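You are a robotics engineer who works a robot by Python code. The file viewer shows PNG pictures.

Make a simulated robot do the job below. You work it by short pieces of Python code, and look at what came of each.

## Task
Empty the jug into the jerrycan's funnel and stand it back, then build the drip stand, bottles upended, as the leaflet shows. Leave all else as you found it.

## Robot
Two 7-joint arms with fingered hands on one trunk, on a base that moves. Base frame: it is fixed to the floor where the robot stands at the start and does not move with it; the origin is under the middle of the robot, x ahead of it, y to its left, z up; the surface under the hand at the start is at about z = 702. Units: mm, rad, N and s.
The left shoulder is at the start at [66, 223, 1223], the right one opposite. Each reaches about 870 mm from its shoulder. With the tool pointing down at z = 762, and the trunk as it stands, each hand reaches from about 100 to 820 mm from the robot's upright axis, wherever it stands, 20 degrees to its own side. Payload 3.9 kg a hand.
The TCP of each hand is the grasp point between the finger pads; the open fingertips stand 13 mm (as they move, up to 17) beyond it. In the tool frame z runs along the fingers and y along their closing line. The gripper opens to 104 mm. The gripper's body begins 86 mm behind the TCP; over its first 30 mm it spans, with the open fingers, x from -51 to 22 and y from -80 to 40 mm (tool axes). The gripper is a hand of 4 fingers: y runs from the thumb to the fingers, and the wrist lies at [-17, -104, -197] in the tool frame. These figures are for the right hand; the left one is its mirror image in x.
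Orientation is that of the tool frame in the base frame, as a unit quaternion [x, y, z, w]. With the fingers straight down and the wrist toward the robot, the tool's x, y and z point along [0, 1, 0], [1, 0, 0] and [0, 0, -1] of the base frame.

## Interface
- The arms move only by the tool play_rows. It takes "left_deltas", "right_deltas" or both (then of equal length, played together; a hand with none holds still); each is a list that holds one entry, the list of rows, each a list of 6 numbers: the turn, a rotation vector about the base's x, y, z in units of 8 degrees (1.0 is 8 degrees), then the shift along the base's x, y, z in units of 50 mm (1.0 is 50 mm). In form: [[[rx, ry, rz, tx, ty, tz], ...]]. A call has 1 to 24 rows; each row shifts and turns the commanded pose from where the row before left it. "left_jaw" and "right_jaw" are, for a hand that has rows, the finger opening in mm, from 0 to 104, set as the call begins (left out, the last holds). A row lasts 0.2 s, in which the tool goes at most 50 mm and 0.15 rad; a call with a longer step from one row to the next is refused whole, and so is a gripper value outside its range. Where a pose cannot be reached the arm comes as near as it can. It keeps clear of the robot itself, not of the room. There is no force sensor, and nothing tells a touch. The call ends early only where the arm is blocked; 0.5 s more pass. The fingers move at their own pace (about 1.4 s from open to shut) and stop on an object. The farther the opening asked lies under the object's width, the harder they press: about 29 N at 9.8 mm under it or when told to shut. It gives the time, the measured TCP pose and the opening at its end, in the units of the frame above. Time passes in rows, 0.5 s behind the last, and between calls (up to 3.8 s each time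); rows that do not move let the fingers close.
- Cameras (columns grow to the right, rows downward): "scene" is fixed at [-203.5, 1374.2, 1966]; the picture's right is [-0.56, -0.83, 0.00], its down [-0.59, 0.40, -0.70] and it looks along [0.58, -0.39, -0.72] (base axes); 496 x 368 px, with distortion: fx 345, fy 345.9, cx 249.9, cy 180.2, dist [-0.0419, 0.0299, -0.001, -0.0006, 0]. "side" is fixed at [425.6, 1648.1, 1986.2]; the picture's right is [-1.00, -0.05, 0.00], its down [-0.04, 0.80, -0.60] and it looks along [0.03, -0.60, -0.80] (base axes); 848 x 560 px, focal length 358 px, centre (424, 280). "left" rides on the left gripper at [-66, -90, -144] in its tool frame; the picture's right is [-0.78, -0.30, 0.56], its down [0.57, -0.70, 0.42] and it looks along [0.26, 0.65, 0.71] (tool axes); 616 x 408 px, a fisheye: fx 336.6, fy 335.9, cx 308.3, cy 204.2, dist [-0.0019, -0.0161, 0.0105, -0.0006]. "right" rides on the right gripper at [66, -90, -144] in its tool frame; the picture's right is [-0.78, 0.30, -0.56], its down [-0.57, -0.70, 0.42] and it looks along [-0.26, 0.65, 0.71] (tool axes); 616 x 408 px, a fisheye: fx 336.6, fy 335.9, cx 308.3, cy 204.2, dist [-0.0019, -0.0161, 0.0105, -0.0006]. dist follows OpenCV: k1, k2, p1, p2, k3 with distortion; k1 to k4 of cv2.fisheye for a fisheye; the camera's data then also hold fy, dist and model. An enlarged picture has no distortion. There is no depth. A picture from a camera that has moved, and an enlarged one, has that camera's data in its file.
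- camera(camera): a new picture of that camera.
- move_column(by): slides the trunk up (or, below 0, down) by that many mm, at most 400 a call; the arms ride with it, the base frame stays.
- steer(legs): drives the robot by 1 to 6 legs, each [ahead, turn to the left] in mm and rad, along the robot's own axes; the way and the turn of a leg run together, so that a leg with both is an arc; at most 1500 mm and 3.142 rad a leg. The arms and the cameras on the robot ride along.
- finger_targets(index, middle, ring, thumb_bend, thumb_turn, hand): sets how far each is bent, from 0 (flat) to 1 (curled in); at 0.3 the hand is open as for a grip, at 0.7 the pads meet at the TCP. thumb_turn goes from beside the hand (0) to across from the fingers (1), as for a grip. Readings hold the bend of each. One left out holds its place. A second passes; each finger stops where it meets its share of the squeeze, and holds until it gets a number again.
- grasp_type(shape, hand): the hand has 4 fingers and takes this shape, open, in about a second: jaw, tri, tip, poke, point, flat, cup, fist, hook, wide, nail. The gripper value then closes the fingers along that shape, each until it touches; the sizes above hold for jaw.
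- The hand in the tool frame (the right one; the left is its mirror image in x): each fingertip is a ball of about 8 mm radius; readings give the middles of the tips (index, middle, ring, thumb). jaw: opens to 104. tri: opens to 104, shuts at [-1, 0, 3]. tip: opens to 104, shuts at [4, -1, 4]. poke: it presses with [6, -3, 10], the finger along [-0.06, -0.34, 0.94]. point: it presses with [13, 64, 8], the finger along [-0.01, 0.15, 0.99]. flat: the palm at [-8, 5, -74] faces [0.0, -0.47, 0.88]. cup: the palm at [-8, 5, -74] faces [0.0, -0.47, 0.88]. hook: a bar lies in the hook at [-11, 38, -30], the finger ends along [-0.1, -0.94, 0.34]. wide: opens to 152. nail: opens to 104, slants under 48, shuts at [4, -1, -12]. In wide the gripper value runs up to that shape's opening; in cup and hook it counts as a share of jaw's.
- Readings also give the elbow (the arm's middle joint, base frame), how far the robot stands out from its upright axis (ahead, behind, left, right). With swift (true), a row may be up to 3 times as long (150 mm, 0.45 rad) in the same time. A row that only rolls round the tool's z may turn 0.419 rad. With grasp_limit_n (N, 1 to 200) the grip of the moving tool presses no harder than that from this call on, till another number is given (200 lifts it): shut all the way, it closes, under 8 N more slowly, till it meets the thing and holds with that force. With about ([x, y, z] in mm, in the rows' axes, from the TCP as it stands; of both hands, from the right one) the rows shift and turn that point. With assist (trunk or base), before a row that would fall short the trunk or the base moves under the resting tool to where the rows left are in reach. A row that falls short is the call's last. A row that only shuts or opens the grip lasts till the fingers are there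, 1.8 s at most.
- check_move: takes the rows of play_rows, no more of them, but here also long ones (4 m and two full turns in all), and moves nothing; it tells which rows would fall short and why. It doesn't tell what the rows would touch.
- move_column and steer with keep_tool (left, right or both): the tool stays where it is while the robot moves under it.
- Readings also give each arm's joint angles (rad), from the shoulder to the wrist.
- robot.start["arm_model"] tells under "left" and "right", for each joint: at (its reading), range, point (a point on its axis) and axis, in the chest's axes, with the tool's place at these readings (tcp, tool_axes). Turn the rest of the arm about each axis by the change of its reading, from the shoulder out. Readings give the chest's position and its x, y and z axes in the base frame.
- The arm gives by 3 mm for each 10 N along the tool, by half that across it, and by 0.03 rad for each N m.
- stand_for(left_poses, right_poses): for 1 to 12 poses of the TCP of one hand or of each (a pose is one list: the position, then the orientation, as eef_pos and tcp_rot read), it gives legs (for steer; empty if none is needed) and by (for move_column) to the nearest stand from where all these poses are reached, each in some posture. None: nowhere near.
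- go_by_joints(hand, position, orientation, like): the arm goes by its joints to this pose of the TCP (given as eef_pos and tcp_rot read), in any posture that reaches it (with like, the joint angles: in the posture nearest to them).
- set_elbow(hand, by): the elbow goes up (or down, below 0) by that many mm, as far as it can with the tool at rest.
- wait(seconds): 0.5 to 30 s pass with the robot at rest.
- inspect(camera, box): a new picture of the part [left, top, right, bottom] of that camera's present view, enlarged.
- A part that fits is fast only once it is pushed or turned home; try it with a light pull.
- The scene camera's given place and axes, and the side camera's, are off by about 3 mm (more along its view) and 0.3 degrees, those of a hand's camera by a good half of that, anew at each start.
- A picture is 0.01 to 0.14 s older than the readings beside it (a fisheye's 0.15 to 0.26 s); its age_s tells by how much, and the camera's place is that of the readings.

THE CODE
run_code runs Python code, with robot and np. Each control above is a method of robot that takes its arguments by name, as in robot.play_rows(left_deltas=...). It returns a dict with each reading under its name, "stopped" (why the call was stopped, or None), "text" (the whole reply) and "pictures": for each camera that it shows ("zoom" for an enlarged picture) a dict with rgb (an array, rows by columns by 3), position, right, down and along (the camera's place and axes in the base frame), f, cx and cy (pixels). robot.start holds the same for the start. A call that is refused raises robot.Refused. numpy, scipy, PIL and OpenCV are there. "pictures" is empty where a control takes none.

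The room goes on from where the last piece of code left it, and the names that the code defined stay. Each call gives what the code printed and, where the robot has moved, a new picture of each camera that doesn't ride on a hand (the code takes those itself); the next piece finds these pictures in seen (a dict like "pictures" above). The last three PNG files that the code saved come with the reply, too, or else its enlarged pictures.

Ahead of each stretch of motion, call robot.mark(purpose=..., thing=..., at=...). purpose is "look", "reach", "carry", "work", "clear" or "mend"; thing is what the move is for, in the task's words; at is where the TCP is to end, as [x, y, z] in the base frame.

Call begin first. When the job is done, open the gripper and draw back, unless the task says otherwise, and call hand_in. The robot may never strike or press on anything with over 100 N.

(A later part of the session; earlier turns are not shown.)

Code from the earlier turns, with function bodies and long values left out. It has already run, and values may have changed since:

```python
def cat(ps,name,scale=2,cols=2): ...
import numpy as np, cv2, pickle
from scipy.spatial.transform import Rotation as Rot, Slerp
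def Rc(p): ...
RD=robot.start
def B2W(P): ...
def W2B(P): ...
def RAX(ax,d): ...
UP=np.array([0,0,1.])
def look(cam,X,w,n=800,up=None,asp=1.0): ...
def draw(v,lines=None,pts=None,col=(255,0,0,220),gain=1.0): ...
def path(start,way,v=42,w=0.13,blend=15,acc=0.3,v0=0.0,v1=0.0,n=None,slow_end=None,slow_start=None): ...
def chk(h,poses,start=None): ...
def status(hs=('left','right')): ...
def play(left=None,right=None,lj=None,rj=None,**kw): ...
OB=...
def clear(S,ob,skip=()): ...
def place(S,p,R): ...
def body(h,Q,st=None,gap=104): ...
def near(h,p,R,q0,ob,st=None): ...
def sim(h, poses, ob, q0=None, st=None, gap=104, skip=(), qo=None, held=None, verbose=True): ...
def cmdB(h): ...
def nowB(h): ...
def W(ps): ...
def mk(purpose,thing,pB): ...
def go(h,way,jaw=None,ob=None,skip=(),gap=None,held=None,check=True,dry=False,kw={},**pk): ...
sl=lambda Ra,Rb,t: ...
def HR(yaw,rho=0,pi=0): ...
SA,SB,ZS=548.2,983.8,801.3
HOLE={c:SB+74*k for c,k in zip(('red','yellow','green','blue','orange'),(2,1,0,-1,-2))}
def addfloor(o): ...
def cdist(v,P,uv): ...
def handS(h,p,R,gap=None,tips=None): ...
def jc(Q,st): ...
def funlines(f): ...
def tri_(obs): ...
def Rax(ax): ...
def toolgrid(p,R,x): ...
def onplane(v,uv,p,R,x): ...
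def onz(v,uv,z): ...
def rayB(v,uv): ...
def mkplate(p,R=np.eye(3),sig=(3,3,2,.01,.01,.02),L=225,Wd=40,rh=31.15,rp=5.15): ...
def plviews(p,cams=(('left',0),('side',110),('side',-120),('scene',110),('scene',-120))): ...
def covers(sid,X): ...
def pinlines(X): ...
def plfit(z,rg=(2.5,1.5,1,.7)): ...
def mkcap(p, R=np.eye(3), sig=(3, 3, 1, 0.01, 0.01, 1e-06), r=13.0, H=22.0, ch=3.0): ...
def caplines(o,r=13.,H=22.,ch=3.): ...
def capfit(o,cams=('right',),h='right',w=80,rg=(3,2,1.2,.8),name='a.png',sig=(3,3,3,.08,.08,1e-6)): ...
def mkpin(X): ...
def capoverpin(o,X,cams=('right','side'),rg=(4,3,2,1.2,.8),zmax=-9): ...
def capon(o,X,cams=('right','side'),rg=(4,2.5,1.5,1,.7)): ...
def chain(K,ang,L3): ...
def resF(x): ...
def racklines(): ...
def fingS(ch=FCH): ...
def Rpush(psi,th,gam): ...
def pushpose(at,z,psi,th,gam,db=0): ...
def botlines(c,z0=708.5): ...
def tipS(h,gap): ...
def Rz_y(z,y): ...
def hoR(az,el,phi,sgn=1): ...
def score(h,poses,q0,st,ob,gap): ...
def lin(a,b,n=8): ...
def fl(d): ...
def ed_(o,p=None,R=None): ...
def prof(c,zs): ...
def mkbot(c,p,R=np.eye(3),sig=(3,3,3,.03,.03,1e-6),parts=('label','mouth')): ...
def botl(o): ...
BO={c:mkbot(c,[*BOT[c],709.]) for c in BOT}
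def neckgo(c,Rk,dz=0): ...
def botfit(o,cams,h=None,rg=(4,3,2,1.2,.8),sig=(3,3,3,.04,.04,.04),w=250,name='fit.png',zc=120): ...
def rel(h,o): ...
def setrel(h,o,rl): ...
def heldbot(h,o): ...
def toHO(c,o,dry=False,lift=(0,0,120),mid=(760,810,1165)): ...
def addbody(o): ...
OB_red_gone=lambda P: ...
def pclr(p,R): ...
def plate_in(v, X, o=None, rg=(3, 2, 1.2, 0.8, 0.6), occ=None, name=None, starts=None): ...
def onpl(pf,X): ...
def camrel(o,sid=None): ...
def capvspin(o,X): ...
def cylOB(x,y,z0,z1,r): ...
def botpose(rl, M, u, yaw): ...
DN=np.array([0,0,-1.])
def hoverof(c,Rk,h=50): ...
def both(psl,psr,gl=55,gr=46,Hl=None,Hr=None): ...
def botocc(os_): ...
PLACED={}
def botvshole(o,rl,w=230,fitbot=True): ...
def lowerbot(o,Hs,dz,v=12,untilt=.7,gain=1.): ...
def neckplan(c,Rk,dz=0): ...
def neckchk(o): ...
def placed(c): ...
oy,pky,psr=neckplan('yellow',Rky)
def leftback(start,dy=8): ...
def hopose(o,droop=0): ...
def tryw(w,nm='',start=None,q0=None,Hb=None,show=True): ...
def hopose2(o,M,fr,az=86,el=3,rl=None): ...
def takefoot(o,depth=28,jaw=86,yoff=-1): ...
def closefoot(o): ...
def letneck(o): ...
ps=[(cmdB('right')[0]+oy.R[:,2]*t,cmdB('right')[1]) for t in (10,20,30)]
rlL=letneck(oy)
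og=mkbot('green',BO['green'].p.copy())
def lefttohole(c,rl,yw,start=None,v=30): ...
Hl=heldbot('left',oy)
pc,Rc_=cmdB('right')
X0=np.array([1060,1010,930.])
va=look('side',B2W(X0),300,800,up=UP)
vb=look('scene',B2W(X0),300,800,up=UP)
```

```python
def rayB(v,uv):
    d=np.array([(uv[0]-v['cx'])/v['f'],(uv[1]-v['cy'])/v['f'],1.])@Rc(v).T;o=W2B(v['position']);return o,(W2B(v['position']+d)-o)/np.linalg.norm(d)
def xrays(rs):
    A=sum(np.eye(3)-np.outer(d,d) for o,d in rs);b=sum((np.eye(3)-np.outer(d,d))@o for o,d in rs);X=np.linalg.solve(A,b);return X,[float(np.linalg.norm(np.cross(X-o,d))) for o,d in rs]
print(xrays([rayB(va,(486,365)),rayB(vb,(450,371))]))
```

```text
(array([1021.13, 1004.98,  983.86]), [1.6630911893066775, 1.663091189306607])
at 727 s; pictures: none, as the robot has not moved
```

```python
BO['green'].p=np.array([1024.8,938.1,707.6])
def sd_leaf2(P):
    e=np.array([143,0,277.]);L=np.linalg.norm(e);e/=L;n=np.array([-e[2],0,e[0]]);Q=P-[878,0,707];s=Q@e;t=Q@n
    d=np.stack([np.maximum(-s,s-L-2),np.maximum(t-1,-t-6),np.maximum(1003.5-P[...,1],P[...,1]-1432)],-1)
    return np.linalg.norm(np.maximum(d,0),axis=-1)+np.minimum(d.max(-1),0)
OB['leaf']=sd_leaf2
q0=np.array([1.25,0.31,-1.8,0.45,-0.42,0.62,1.67]);res_=[]
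for yaw in (30,40,50,60,70,85,100):
  for lean in (6,10,14):
    for pit in (0,4,8):
        R=RAX([1,0,0],pit)@RAX([0,1,0],-lean)@HR(yaw);p=hoverof('green',R,0)
        S=handS('right',p,R,gap=40);dl=min((sd_leaf2(S[:,:3]+[0,0,z]-R[:,2]*0)-S[:,3]).min() for z in (0,15,30,50));dw=(OB['wall'](S[:,:3])-S[:,3]).min()
        o=near('right',p,R,q0,{k:OB[k] for k in ('jer','jfun','b_blue','b_orange')})
        res_.append((round(min(dl,dw),1),yaw,lean,pit,round(dl),round(dw),None if o is None else (o[1],o[5].round(2))))
for x in sorted(res_,key=lambda x:-x[0])[:30]: print(x)
print([x for x in res_ if x[3]==0 and x[2]==10])
```

```text
(np.float64(23.1), 40, 14, 8, 24, 23, (np.float64(0.72), array([ 1.25,  0.52, -1.84,  0.93, -0.44, -0.  ,  2.17])))
(np.float64(21.2), 40, 14, 4, 21, 23, (np.float64(0.54), array([ 1.37,  0.49, -2.02,  0.93, -0.44, -0.02,  2.31])))
(np.float64(20.3), 40, 10, 4, 23, 20, (np.float64(0.54), array([ 1.37,  0.46, -2.02,  0.86, -0.46,  0.1 ,  2.37])))
(np.float64(20.3), 40, 10, 8, 26, 20, (np.float64(0.69), array([ 1.28,  0.49, -1.88,  0.87, -0.44,  0.1 ,  2.24])))
(np.float64(19.9), 40, 10, 0, 20, 20, (np.float64(0.4), array([ 1.46,  0.42, -2.17,  0.85, -0.48,  0.1 ,  2.5 ])))
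(np.float64(19.1), 30, 14, 0, 25, 19, (np.float64(0.11), array([ 1.6 ,  0.34, -2.46,  1.01, -0.19, -0.17,  2.63])))
(np.float64(19.1), 30, 14, 4, 29, 19, (np.float64(0.28), array([ 1.51,  0.42, -2.29,  1.01, -0.26, -0.18,  2.53])))
(np.float64(19.1), 30, 14, 8, 32, 19, (np.float64(0.47), array([ 1.39,  0.49, -2.09,  1.  , -0.31, -0.17,  2.42])))
(np.float64(18.5), 40, 14, 0, 18, 23, (np.float64(0.37), array([ 1.47,  0.43, -2.2 ,  0.92, -0.44, -0.02,  2.45])))
(np.float64(18.3), 50, 6, 8, 18, 22, (np.float64(0.65), array([ 1.22,  0.43, -1.76,  0.68, -0.41,  0.37,  1.99])))
(np.float64(17.8), 40, 6, 0, 22, 18, (np.float64(0.45), array([ 1.43,  0.4 , -2.12,  0.76, -0.51,  0.23,  2.52])))
(np.float64(17.8), 40, 6, 4, 25, 18, (np.float64(0.56), array([ 1.37,  0.43, -2.01,  0.78, -0.48,  0.21,  2.41])))
(np.float64(17.8), 40, 6, 8, 27, 18, (np.float64(0.68), array([ 1.29,  0.46, -1.88,  0.79, -0.45,  0.21,  2.29])))
(np.float64(16.6), 50, 10, 8, 17, 25, (np.float64(0.74), array([ 1.2 ,  0.47, -1.73,  0.77, -0.43,  0.26,  1.95])))
(np.float64(16.3), 30, 10, 0, 26, 16, (np.float64(0.1), array([ 1.6 ,  0.33, -2.46,  0.93, -0.3 , -0.04,  2.77])))
(np.float64(16.3), 30, 10, 4, 30, 16, (np.float64(0.26), array([ 1.52,  0.4 , -2.31,  0.94, -0.33, -0.05,  2.66])))
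(np.float64(16.3), 30, 10, 8, 34, 16, (np.float64(0.43), array([ 1.42,  0.47, -2.13,  0.94, -0.35, -0.05,  2.54])))
(np.float64(16.1), 50, 6, 4, 16, 22, (np.float64(0.64), array([ 1.28,  0.41, -1.85,  0.67, -0.46,  0.37,  2.1 ])))
(np.float64(15.1), 50, 14, 8, 15, 27, (np.float64(0.81), array([ 1.17,  0.5 , -1.68,  0.84, -0.45,  0.17,  1.89])))
(np.float64(14.5), 50, 10, 4, 14, 25, (np.float64(0.73), array([ 1.27,  0.46, -1.83,  0.77, -0.48,  0.26,  2.07])))
(np.float64(14.2), 50, 6, 0, 14, 22, (np.float64(0.63), array([ 1.33,  0.39, -1.93,  0.66, -0.51,  0.37,  2.2 ])))
(np.float64(13.7), 30, 6, 0, 28, 14, (np.float64(0.15), array([ 1.57,  0.33, -2.4 ,  0.84, -0.42,  0.1 ,  2.85])))
(np.float64(13.7), 30, 6, 4, 32, 14, (np.float64(0.26), array([ 1.5 ,  0.39, -2.26,  0.86, -0.42,  0.08,  2.74])))
(np.float64(13.7), 30, 6, 8, 35, 14, (np.float64(0.39), array([ 1.42,  0.45, -2.12,  0.87, -0.41,  0.07,  2.61])))
(np.float64(13.1), 50, 14, 4, 13, 27, (np.float64(0.75), array([ 1.26,  0.49, -1.82,  0.84, -0.49,  0.15,  2.03])))
(np.float64(12.2), 50, 10, 0, 12, 25, (np.float64(0.62), array([ 1.34,  0.43, -1.94,  0.76, -0.52,  0.26,  2.19])))
(np.float64(10.5), 50, 14, 0, 10, 27, (np.float64(0.61), array([ 1.34,  0.46, -1.95,  0.84, -0.52,  0.15,  2.16])))
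(np.float64(9.9), 60, 6, 8, 10, 23, (np.float64(0.48), array([ 1.2 ,  0.35, -1.71,  0.52, -0.35,  0.56,  1.75])))
(np.float64(8.6), 60, 10, 8, 9, 26, (np.float64(0.61), array([ 1.18,  0.42, -1.67,  0.65, -0.38,  0.44,  1.71])))
(np.float64(7.7), 60, 6, 4, 8, 23, (np.float64(0.48), array([ 1.24,  0.35, -1.78,  0.52, -0.4 ,  0.55,  1.83])))
[(np.float64(16.3), 30, 10, 0, 26, 16, (np.float64(0.1), array([ 1.6 ,  0.33, -2.46,  0.93, -0.3 , -0.04,  2.77]))), (np.float64(19.9), 40, 10, 0, 20, 20, (np.float64(0.4), array([ 1.46,  0.42, -2.17,  0.85, -0.48,  0.1 ,  2.5 ]))), (np.float64(12.2), 50, 10, 0, 12, 25, (np.float64(0.62), array([ 1.34,  0.43, -1.94,  0.76, -0.52,  0.26,  2.19]))), (np.float64(3.9), 60, 10, 0, 4, 26, (np.float64(0.6), array([ 1.28,  0.39, -1.83,  0.64, -0.48,  0.42,  1.91]))), (np.float64(-1.2), 70, 10, 0, -1, 29, (np.float64(0.41), array([ 1.25,  0.3 , -1.8 ,  0.45, -0.42,  0.62,  1.67]))), (np.float64(-1.0), 85, 10, 0, -1, 35, None), (np.float64(-0.9), 100, 10, 0, -1, 21, None)]
at 727 s; pictures: none, as the robot has not moved
```

```python
pc,Rc_=cmdB('right')
for yaw,lean,pit in ((45,8,3),(47,8,5),(50,6,6)):
    Rkg=RAX([1,0,0],pit)@RAX([0,1,0],-lean)@HR(yaw);ph=hoverof('green',Rkg)
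    psr=path(cmdB('right'),[(np.array([830,800,1170.]),sl(Rc_,Rkg,.4)),(ph+[-30,-35,50],sl(Rc_,Rkg,.95)),(ph,Rkg)],v=42,blend=40,slow_end=(20,15))
    print(lean,yaw,ph);Q=sim('right',psr+[(ph-[0,0,z],Rkg) for z in (25,50)],OB,gap=42,skip=('b_green',))
    S,_=body('right',Q[:-2],gap=46);print((OB['b_green'](S[...,:3])-S[...,3]).min(1).round()[-8:],np.abs(np.diff(Q,axis=0)).max(0).round(2))
```

```text
8 45 [1025.91  939.64  966.76]
right n=27 err 0.0 margin 0.31(q3@24) arm 53 jer@4 hand 20 leaf@25 other 169 self 221 qend [ 1.46  0.43 -2.19  1.    0.57  0.05  1.45]
[157. 136. 116.  94.  70.  53.  39.  32.] [0.16 0.15 0.18 0.13 0.15 0.13 0.13]
8 47 [1025.87  939.86  966.82]
right n=27 err 0.0 margin 0.37(q3@24) arm 53 jer@4 hand 19 leaf@25 other 175 self 221 qend [ 1.42  0.44 -2.14  0.94  0.39  0.11  1.54]
[158. 137. 116.  94.  71.  52.  39.  32.] [0.16 0.14 0.18 0.14 0.12 0.12 0.13]
6 50 [1025.59  939.98  966.81]
right n=27 err 0.0 margin 0.37(q6@0) arm 54 jer@0 hand 17 leaf@25 other 176 self 221 qend [ 1.37  0.42 -2.1   0.81  0.15  0.27  1.74]
[158. 137. 116.  94.  70.  52.  39.  32.] [0.15 0.14 0.17 0.15 0.09 0.11 0.15]
at 727 s; pictures: none, as the robot has not moved
```

```python
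Rkg=RAX([1,0,0],4)@RAX([0,1,0],-8)@HR(47);phg=hoverof('green',Rkg)
psr=path(cmdB('right'),[(np.array([830,800,1170.]),sl(Rc_,Rkg,.4)),(phg+[-30,-35,50],sl(Rc_,Rkg,.95)),(phg,Rkg)],v=42,blend=40,slow_end=(20,15))
YW=187;psl=lefttohole('yellow',rlL,YW)
psl,psr=both(psl,psr,Hl=Hl)
t1=chk('left',W(psl));t2=chk('right',W(psr));print(t1[:30],t2[:30])
if 'fall short' not in t1+t2:
    mk('carry','yellow bottle',botpose(rlL,[SA,HOLE['yellow'],804],DN,YW)[0])
    r=play(left=W(psl),right=W(psr),rj=42);status();print(RD['left_fingertips'])
    Hs=botvshole(oy,rlL)
```

```text
left n=27 err 0.0 margin 0.22(q4@26) arm 150 p_red@0 hand 104 p_red@0 other 167 self 58 held 9 plate@26 qend [ 1.95  1.35 -2.05  2.29 -0.74  1.35  1.  ]
right n=27 err 0.0 margin 0.34(q3@25) arm 54 jer@0 hand 22 wall@25 other 192 self 220 qend [ 1.58  0.51 -2.23  1.09  0.42  0.1   1.62]
n 27 arms apart [ 18  12  14  33  56  79 102 122 142 159 172 183 193 204 215 218 221 226 233 226 216 230 242 239 239 244 246] jer 54.0
every row is in reach
left fin every row is in reach
right fi
left B [ 554.47 1056.18 1131.7 ] err [-0.62 -1.15  0.26] [0.13 0.05 0.24] gap 51.7 q [ 1.94  1.34 -2.05  2.29 -0.74  1.35  1.01] elb [ 549.44 1350.78 1453.4 ]
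right B [1027.47  940.65  967.1 ] err [1.6  0.89 0.31] [ 0.11  0.16 -0.07] gap 42.8 q [ 1.58  0.5  -2.23  1.1   0.48  0.09  1.56] elb [ 690.53  673.08 1327.2 ]
t 733.4 chest [ 307.92  922.68 1309.9 ] base [76.5, 966.9, 0.261]
[[-10.2, 41.2, 5.7], [10.8, 37.7, 7.5], [34.4, 50.5, 1.7], [-4.2, -26.0, 5.5]]
[v0 o0 n129 0.18]
 obj 0 p [ 545.47 1056.35 1160.96] rot [ -70.63 -164.89   -0.78] +- [0.75 0.61 0.63] [0.2  0.29 1.14]
left mouth in tool [ -6.2   3.7 186.4] foot [ -1.    9.9 -29. ] axis in tool [-0.02 -0.03  1.  ]
[v0 o0 n296 0.05]
 obj 0 p [547.2  984.89 929.66] rot [ 0.18 -0.07  0.06] +- [0.05 0.07 0.19] [0.08 0.13 0.02]
hole seen [ 547.43 1059.72  930.1 ] | axis off hole at mouth [-3.4 -0.7 15.4] at shoulder [-2.9 -1.5 80.9] at 90 [ -2.5  -2.3 140.9] tilt [-0.01  0.01]
at 733 s; pictures: scene, side, a.png, fit.png
```

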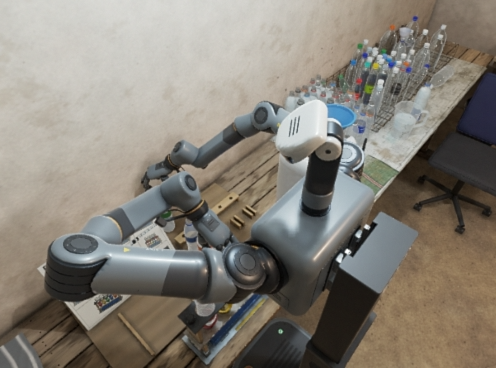

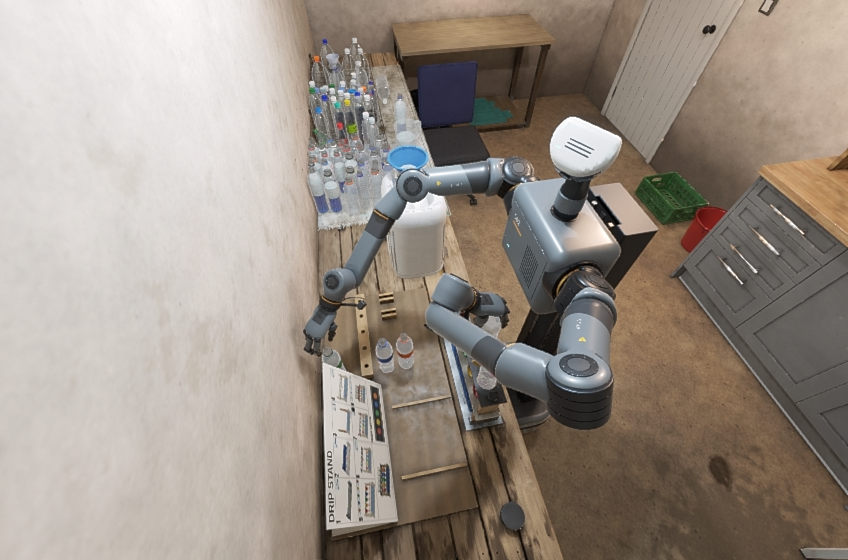

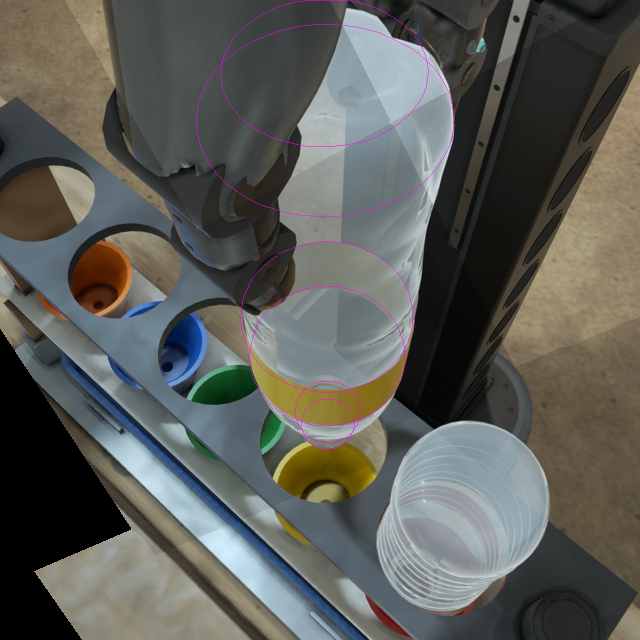

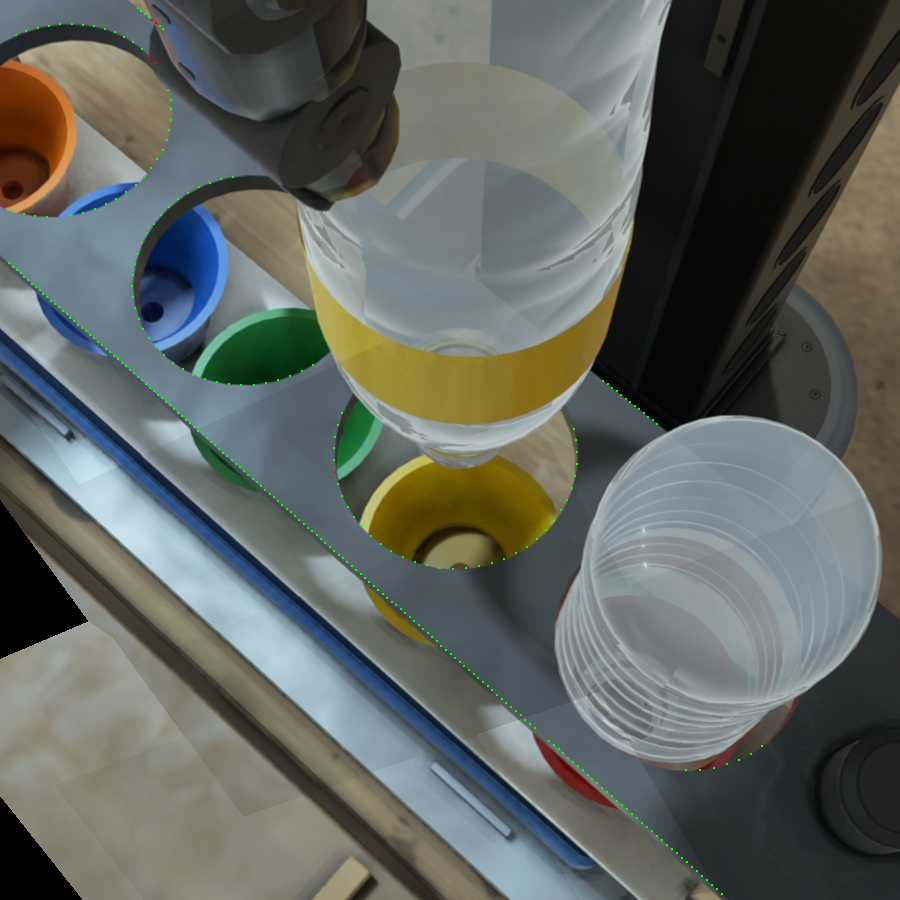

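```python
r=lowerbot(oy,Hs,62,gain=.8,untilt=.4)
status(('left',));Hs=botvshole(oy,rlL)
```

```text
left B [ 557.23 1059.41 1070.3 ] err [0.11 0.27 0.83] [0.08 0.06 0.24] gap 51.7 q [ 1.84  1.25 -2.12  2.24 -0.84  1.21  0.96] elb [ 575.82 1342.07 1435.6 ]
t 735.7 chest [ 307.14  922.05 1310.4 ] base [76.5, 966.9, 0.261]
[v0 o0 n126 0.20]
 obj 0 p [ 548.76 1058.22 1099.27] rot [ -70.85 -165.25   -0.31] +- [0.76 0.61 0.63] [0.21 0.3  1.14]
left mouth in tool [ -4.1   2.9 186.7] foot [  0.6   9.5 -28.7] axis in tool [-0.02 -0.03  1.  ]
[v0 o0 n272 0.03]
 obj 0 p [548.29 981.93 931.37] rot [ 0.14 -0.11 -0.01] +- [0.06 0.12 0.22] [0.08 0.14 0.02]
hole seen [ 548.61 1056.77  931.78] | axis off hole at mouth [ -0.3   2.4 -48. ] at shoulder [-0.1  2.1 17.5] at 90 [-0.   1.9 77.5] tilt [-0.    0.01]
at 736 s; pictures: scene, side, a.png, fit.png
```

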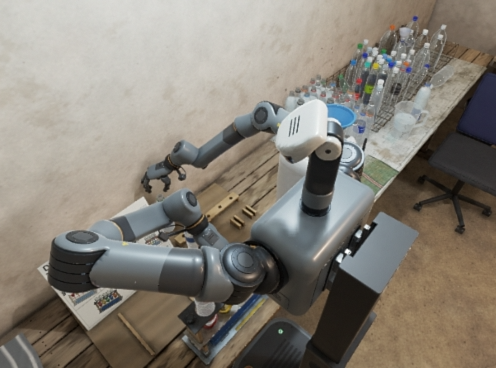

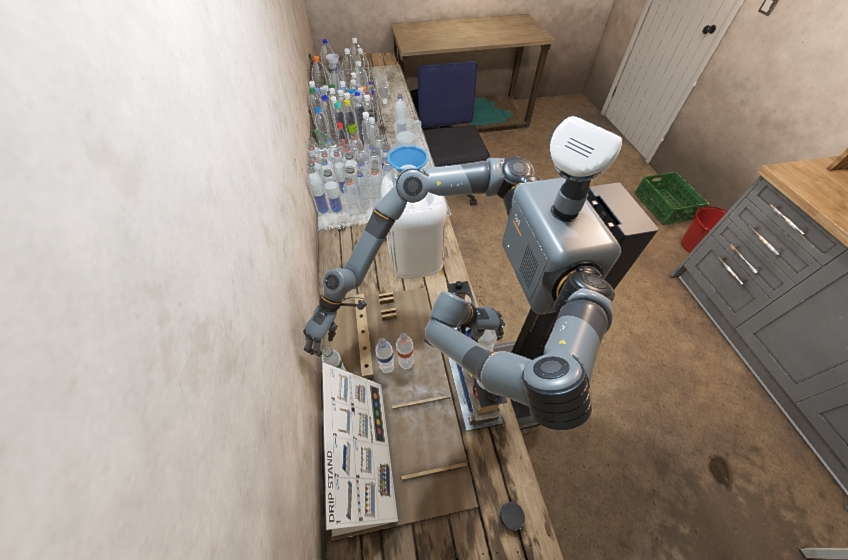

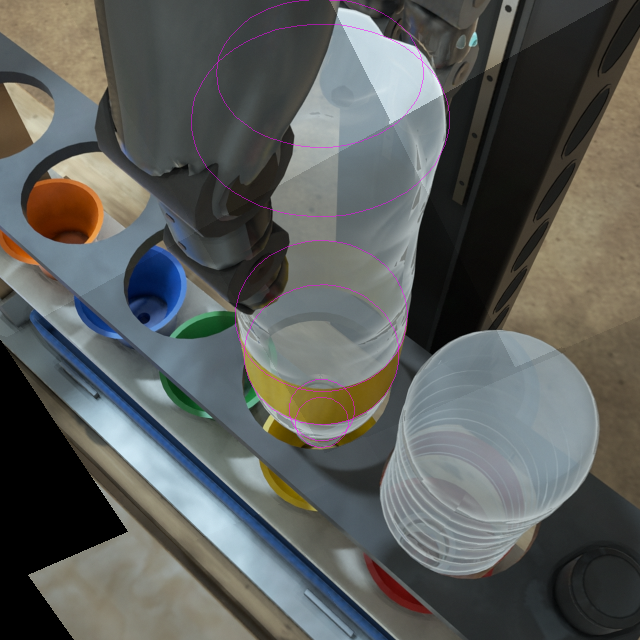

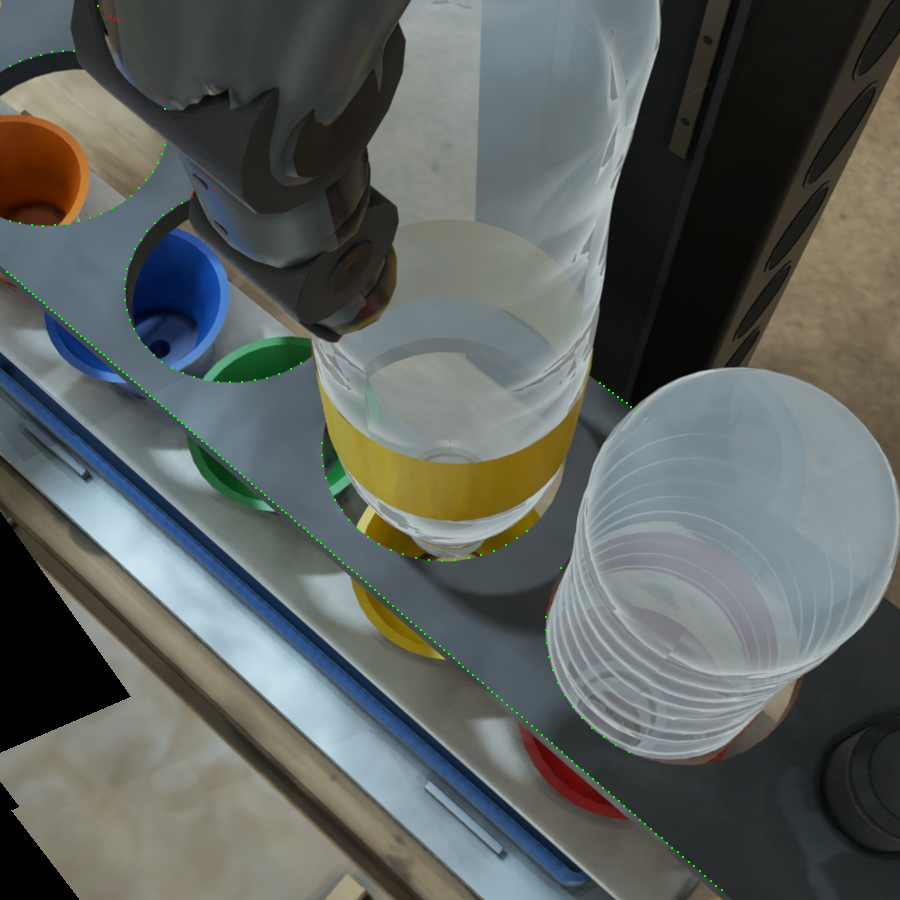

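```python
def seatbot(o,Hs,zt=-126.,gain=.6):
    pc,Rc_=cmdB('left');pn,Rn=nowB('left');dz=(o.p+o.R[:,2]*215.5-Hs)[2]-zt
    dR=Rot.from_rotvec(np.cross(o.R[:,2],DN)*.4).as_matrix();piv=o.p+o.R[:,2]*150;off=(piv-Hs)*[1,1,0]*gain
    p2=pc+(piv-pn)-dR@(piv-pn)-off;print('down',dz)
    return go('left',[(p2-[0,0,14],dR@Rc_),(p2-[0,0,dz],dR@Rc_)],v=9,blend=5,slow_end=(10,4))
r=seatbot(oy,Hs)
status(('left',));print(RD['left_fingertips']);Hs=botvshole(oy,rlL,fitbot=False)
vs1=look('scene',B2W([SA,1080,830]),200,700,up=UP);vs2=look('side',B2W([SA,1080,860]),260,700,up=UP)
cat([draw(vs1,botl(oy),col=(255,0,255,120)),draw(vs2,botl(oy),col=(255,0,255,120))],'b.png',1,2)
```

```text
down 78.00027059658805
left B [ 556.68 1058.42  991.9 ] err [-0.44  0.33  0.42] [-0.16 -0.2   0.25] gap 51.7 q [ 1.68  1.1  -2.18  2.14 -0.93  1.05  0.92] elb [ 606.17 1324.43 1398.6 ]
t 738.7 chest [ 306.78  921.42 1313.2 ] base [76.5, 966.9, 0.261]
[[-10.2, 41.2, 5.7], [10.8, 37.7, 7.5], [34.4, 50.5, 1.7], [-4.2, -26.0, 5.5]]
[v0 o0 n320 0.04]
 obj 0 p [547.4  983.7  931.71] rot [ 0.11 -0.07  0.04] +- [0.07 0.17 0.21] [0.06 0.11 0.02]
hole seen [ 547.65 1058.51  931.99] | axis off hole at mouth [   3.4   -1.4 -126.6] at shoulder [  3.   -0.8 -61.1] at 90 [ 2.6 -0.2 -1.1] tilt [ 0.01 -0.01]
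at 739 s; pictures: scene, side, fit.png, b.png
```

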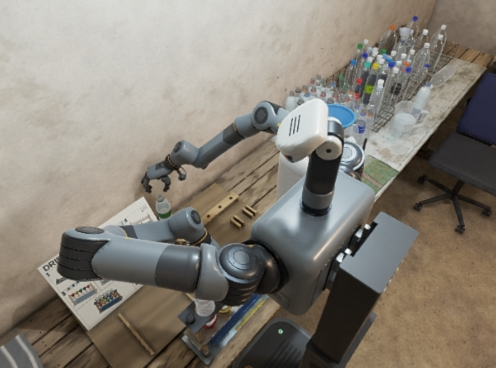

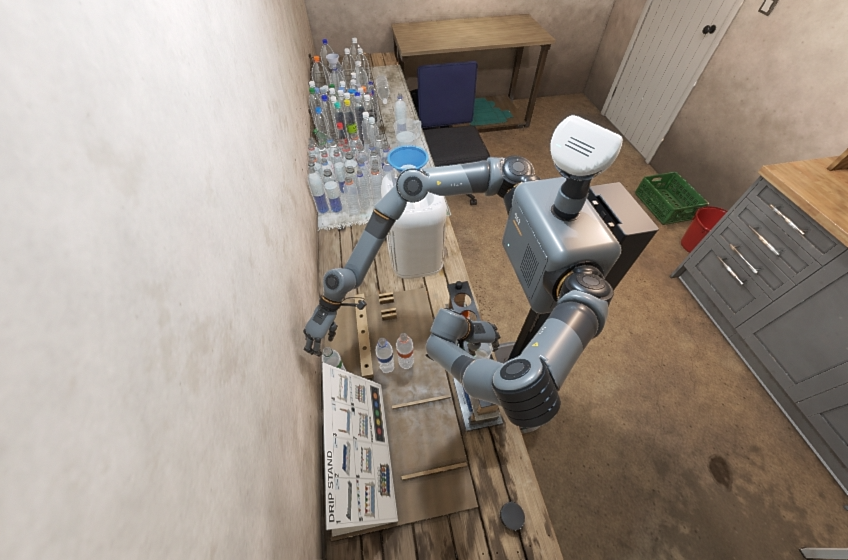

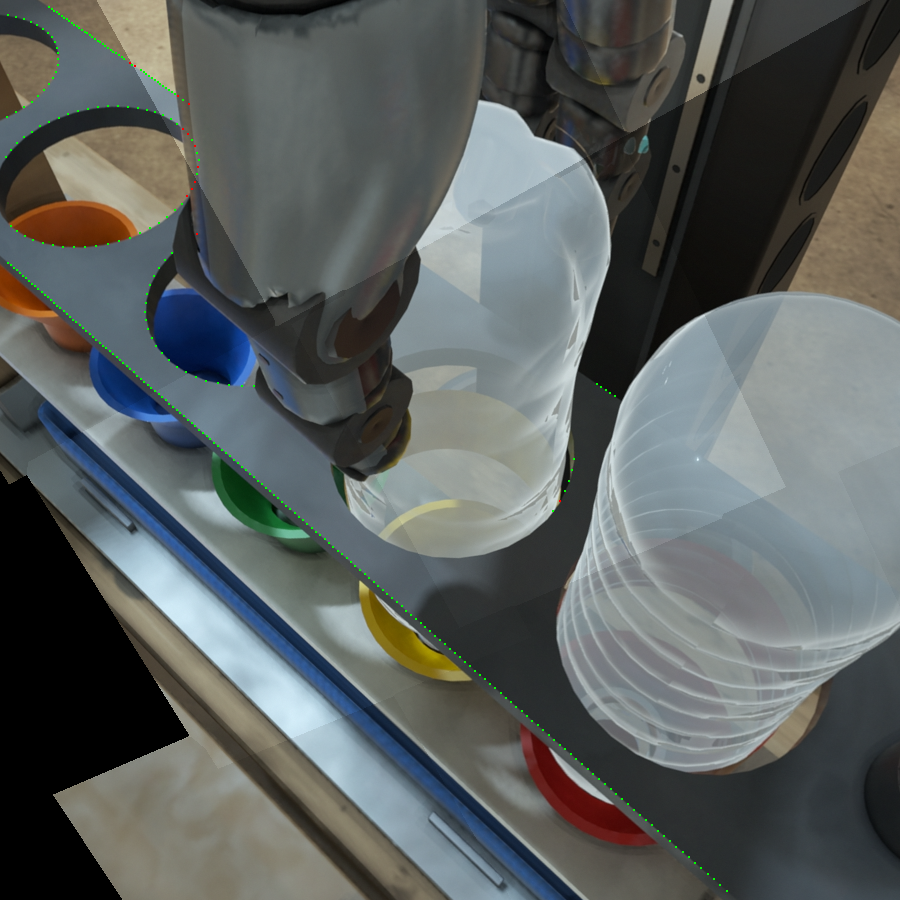

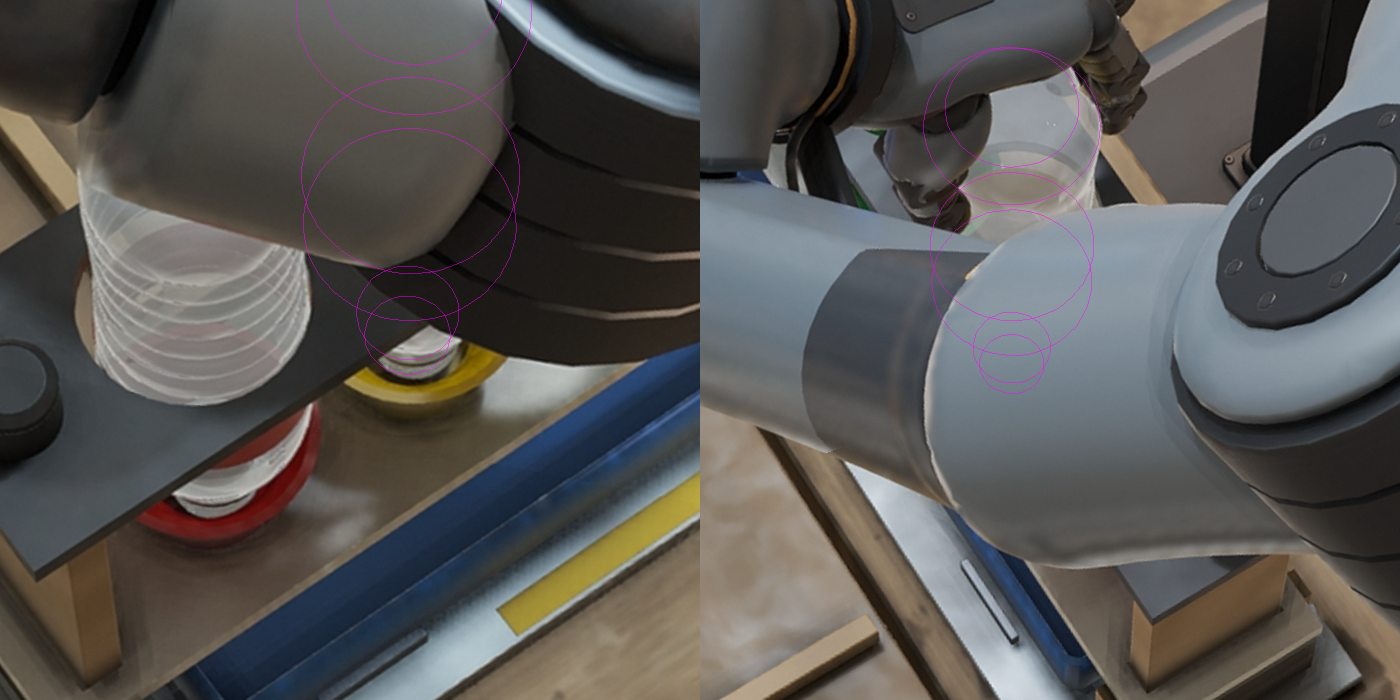

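```python
placed('yellow')
og,pkg,psr=neckplan('green',Rkg);print(pkg)
Q=sim('right',psr,OB,gap=42,skip=('b_green',))
def releasepath(dy=5):
    pc,Rc_=cmdB('left');return [(pc,Rc_)]*4+path((pc,Rc_),[(pc+Rc_[:,1]*[dy,dy,0]+[0,0,3],Rc_)],v=5)
pl_=releasepath();Q=sim('left',pl_,OB,gap=96,skip=('p_yellow',))
```

```text
[v0 o0 n123 0.06]
 obj 0 p [1024.79  938.17  709.03] rot [-0.  0.  0.] +- [0.15 0.07 0.33] [0. 0. 0.]
offset [-0.01  0.07  1.43]
[1025.43  939.45  916.69]
right n=9 err 0.0 margin 0.34(q3@0) arm 114 wall@0 hand 18 leaf@5 other 206 self 244 qend [ 1.43  0.43 -2.17  0.95  0.47  0.1   1.49]
left n=8 err 0.0 margin 0.36(q4@7) arm 143 p_yellow@0 hand 40 p_red@7 other 205 self 104 qend [ 1.68  1.1  -2.18  2.15 -0.93  1.05  0.93]
at 739 s; pictures: fit.png
```

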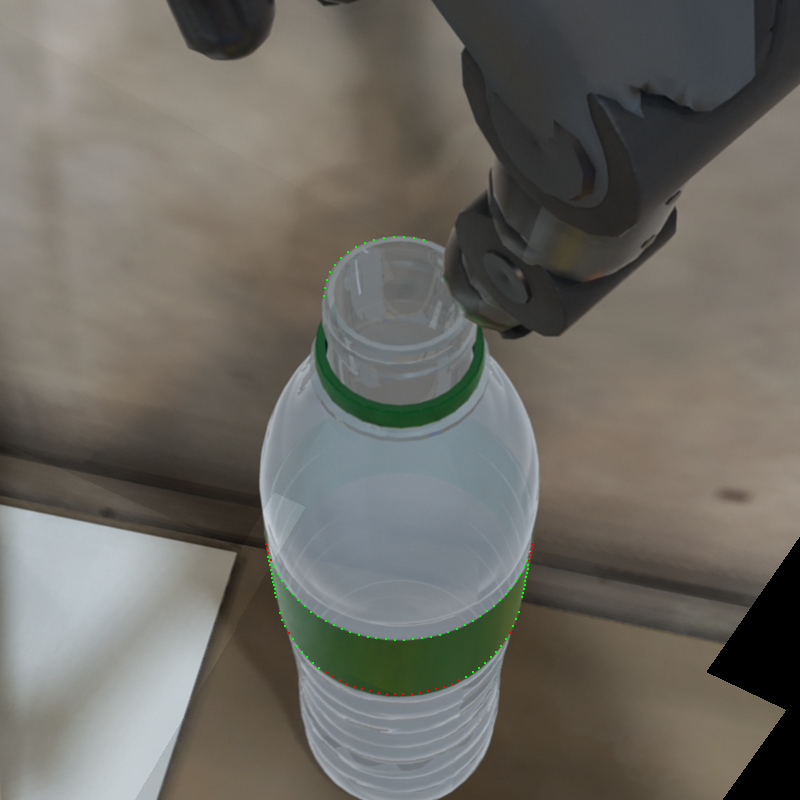

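```python
mk('reach','green bottle',pkg)
r=play(left=W(pl_),right=W(psr),lj=96)
status();print(RD['left_fingertips'])
neckchk(og)
v=look('left',B2W([SA,HOLE['yellow'],960]),220,700,up=UP);v2=look('scene',B2W([SA,1080,830]),160,700,up=UP)
cat([draw(v,botl(PLACED['yellow']),col=(255,0,255,120)),draw(v2,botl(PLACED['yellow']),col=(255,0,255,120))],'b.png',1,2)
```

```text
left B [ 551.05 1057.75  993.7 ] err [-1.11  0.27 -0.78] [-0.16 -0.2   0.25] gap 92.9 q [ 1.68  1.11 -2.18  2.15 -0.94  1.04  0.93] elb [ 607.18 1324.8  1397.9 ]
right B [1025.46  940.84  917.1 ] err [0.03 1.39 0.41] [ 0.11  0.16 -0.07] gap 42.8 q [ 1.43  0.43 -2.17  0.95  0.47  0.1   1.49] elb [ 684.14  681.78 1278.7 ]
t 740.8 chest [ 307.22  921.52 1313.1 ] base [76.5, 966.9, 0.261]
[[-12.6, 59.5, 3.1], [11.4, 56.2, 4.1], [34.8, 60.0, 1.4], [-0.5, -57.1, 2.5]]
[v0 o0 n116 0.07]
 obj 0 p [1025.44  938.    708.12] rot [-0.  0. -0.] +- [0.16 0.07 0.29] [0. 0. 0.]
mouth in tool [-2.27 -1.11 -6.64] [[9.4, 28.5, 3.6], [-10.8, 29.1, 4.0], [-30.2, -6.2, -53.0], [0.5, -30.0, 3.1]]
at 741 s; pictures: scene, side, a.png, b.png
```

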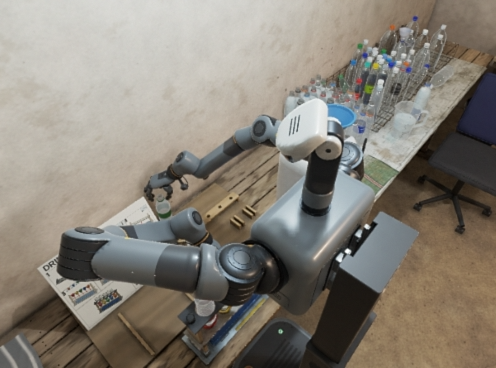

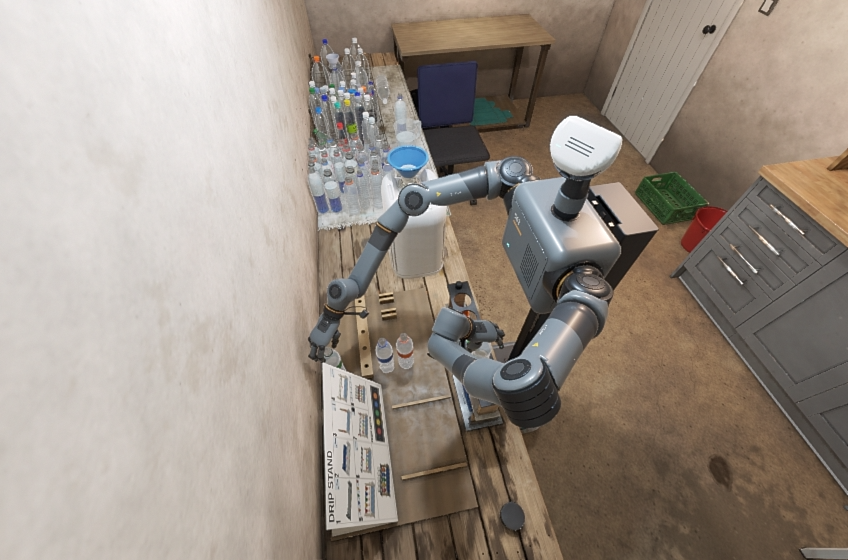

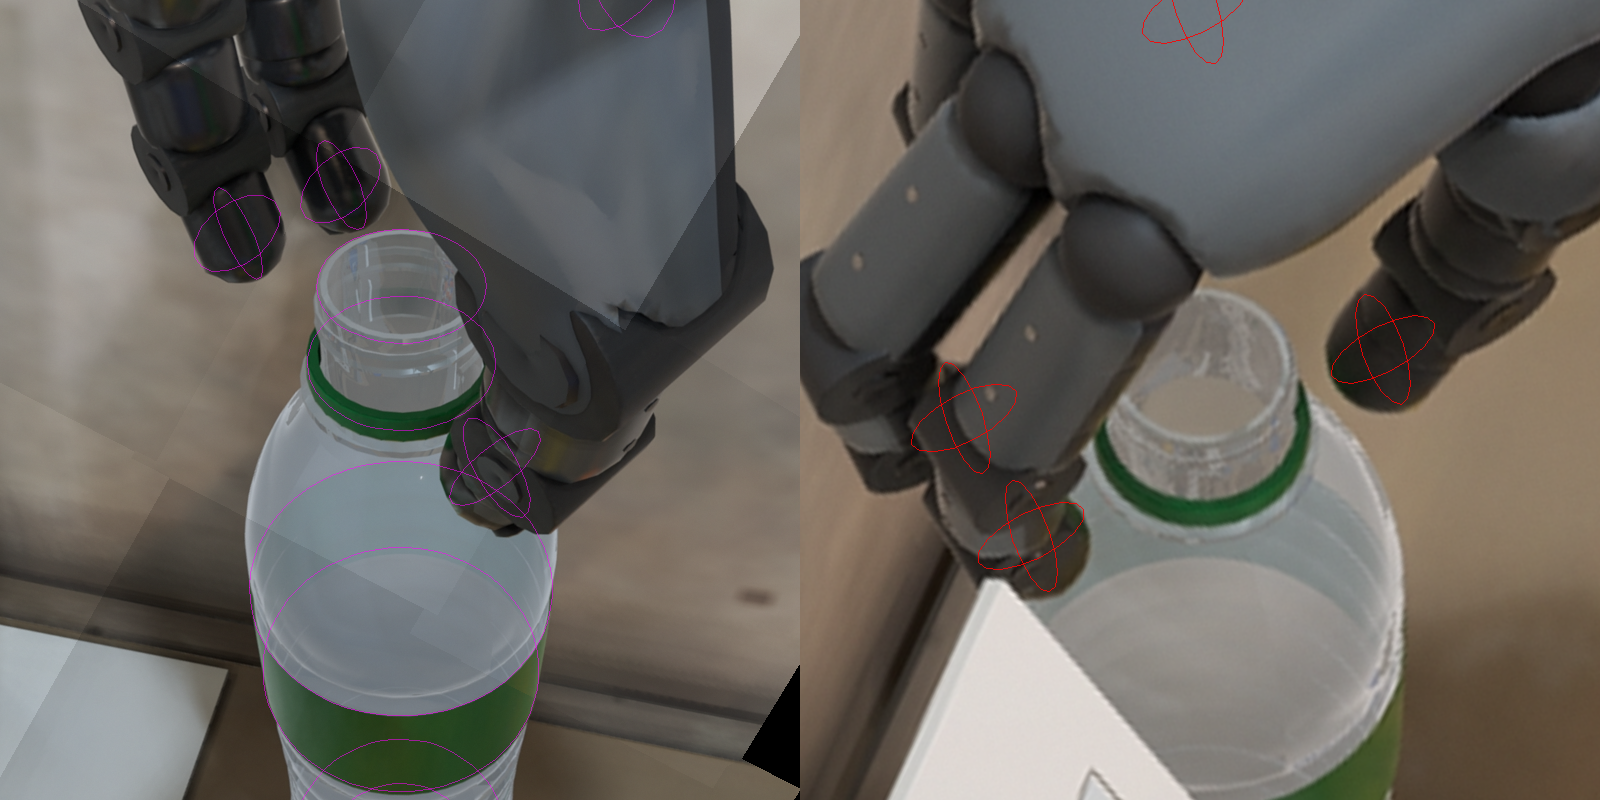

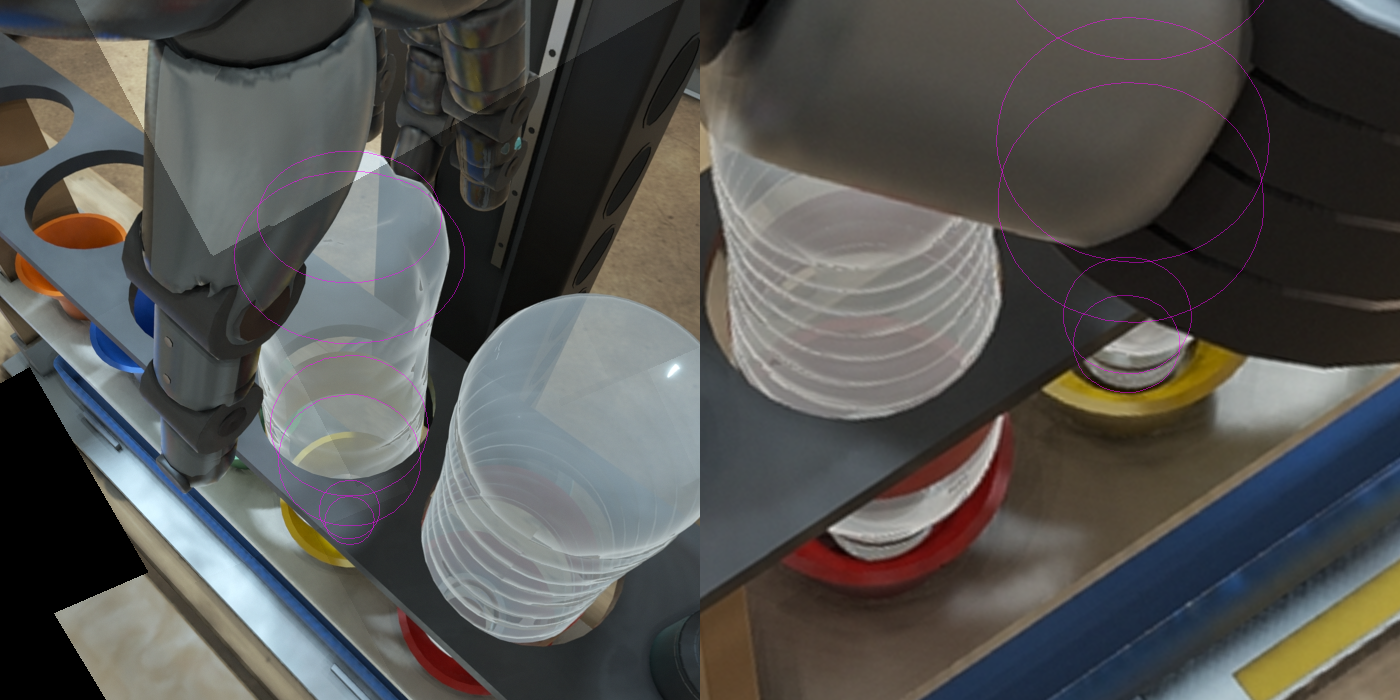

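```python
PWAIT=np.array([744,1150,1182.])
pc,Rc_=cmdB('right');p2=pc+Rc_@[-1.2,0,0]
psl=leftback(cmdB('left'),dy=0)
Q=sim('left',psl,OB,gap=96,skip=('p_yellow',));S=body('left',Q,gap=96)[0];print((OB['p_yellow'](S[...,:3])-S[...,3]).min(1).round())
t=chk('left',W(psl));print(t[:30])
if 'fall short' not in t:
    mk('clear','yellow bottle',PWAIT)
    r=play(left=W(psl),right=W([(p2,Rc_)]),rj=0)
    status();print(RD['right_fingertips'])
    botfit(og,('right','side','scene'),'right',rg=(6,4,3,2,1.2,.8),sig=(4,4,1,.03,.03,1e-6),zc=150,w=220);print(og.R[:,2])
    vs=[look(c,B2W([SA,1090,900]),300,700,up=UP) for c in('side','scene')]
    cat([draw(v,botl(PLACED['yellow']),col=(255,0,255,100)) for v in vs],'b.png',1,2)
```

```text
left n=23 err 0.0 margin 0.23(q6@17) arm 148 p_yellow@0 hand 42 p_red@0 other 231 self 60 qend [ 1.27  1.45 -2.15  1.79  0.79  1.73  0.77]
[ 13.  15.  15.  20.  37.  54.  68.  82.  97. 114. 131. 144. 158. 163. 167. 171. 175. 180. 184. 189. 193. 195. 197.]
every row is in reach
left fin
left B [ 745.25 1150.57 1182.7 ] err [1.25 0.57 0.7 ] [ 0.23  0.22 -0.05] gap 93.1 q [ 1.24  1.47 -2.09  1.8   0.78  1.71  0.8 ] elb [ 513.05 1407.94 1345.3 ]
right B [1027.54  939.29  916.2 ] err [ 1.25  0.67 -0.56] [ 0.11  0.16 -0.07] gap 17.2 q [ 1.44  0.43 -2.18  0.96  0.48  0.11  1.49] elb [ 687.07  681.15 1278.7 ]
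t 746.0 chest [ 307.46  922.49 1308.7 ] base [76.5, 966.9, 0.261]
[[7.7, 14.9, 2.4], [-10.5, 13.1, 4.2], [-29.2, -4.4, -63.5], [0.2, -18.4, 2.1]]
[v0 o0 n112 0.09] [v1 o0 n54 0.19] [v2 o0 n119 0.22]
 obj 0 p [1023.72  945.43  707.75] rot [ 1.79  0.96 -0.  ] +- [0.46 0.44 0.48] [0.13 0.18 0.  ]
right mouth in tool [-0.6  0.4 -6.9] foot [ 17.5 -28.4 205.9] axis in tool [-0.08  0.13 -0.99]
[ 0.02 -0.03  1.  ]
at 746 s; pictures: scene, side, fit.png, b.png
```

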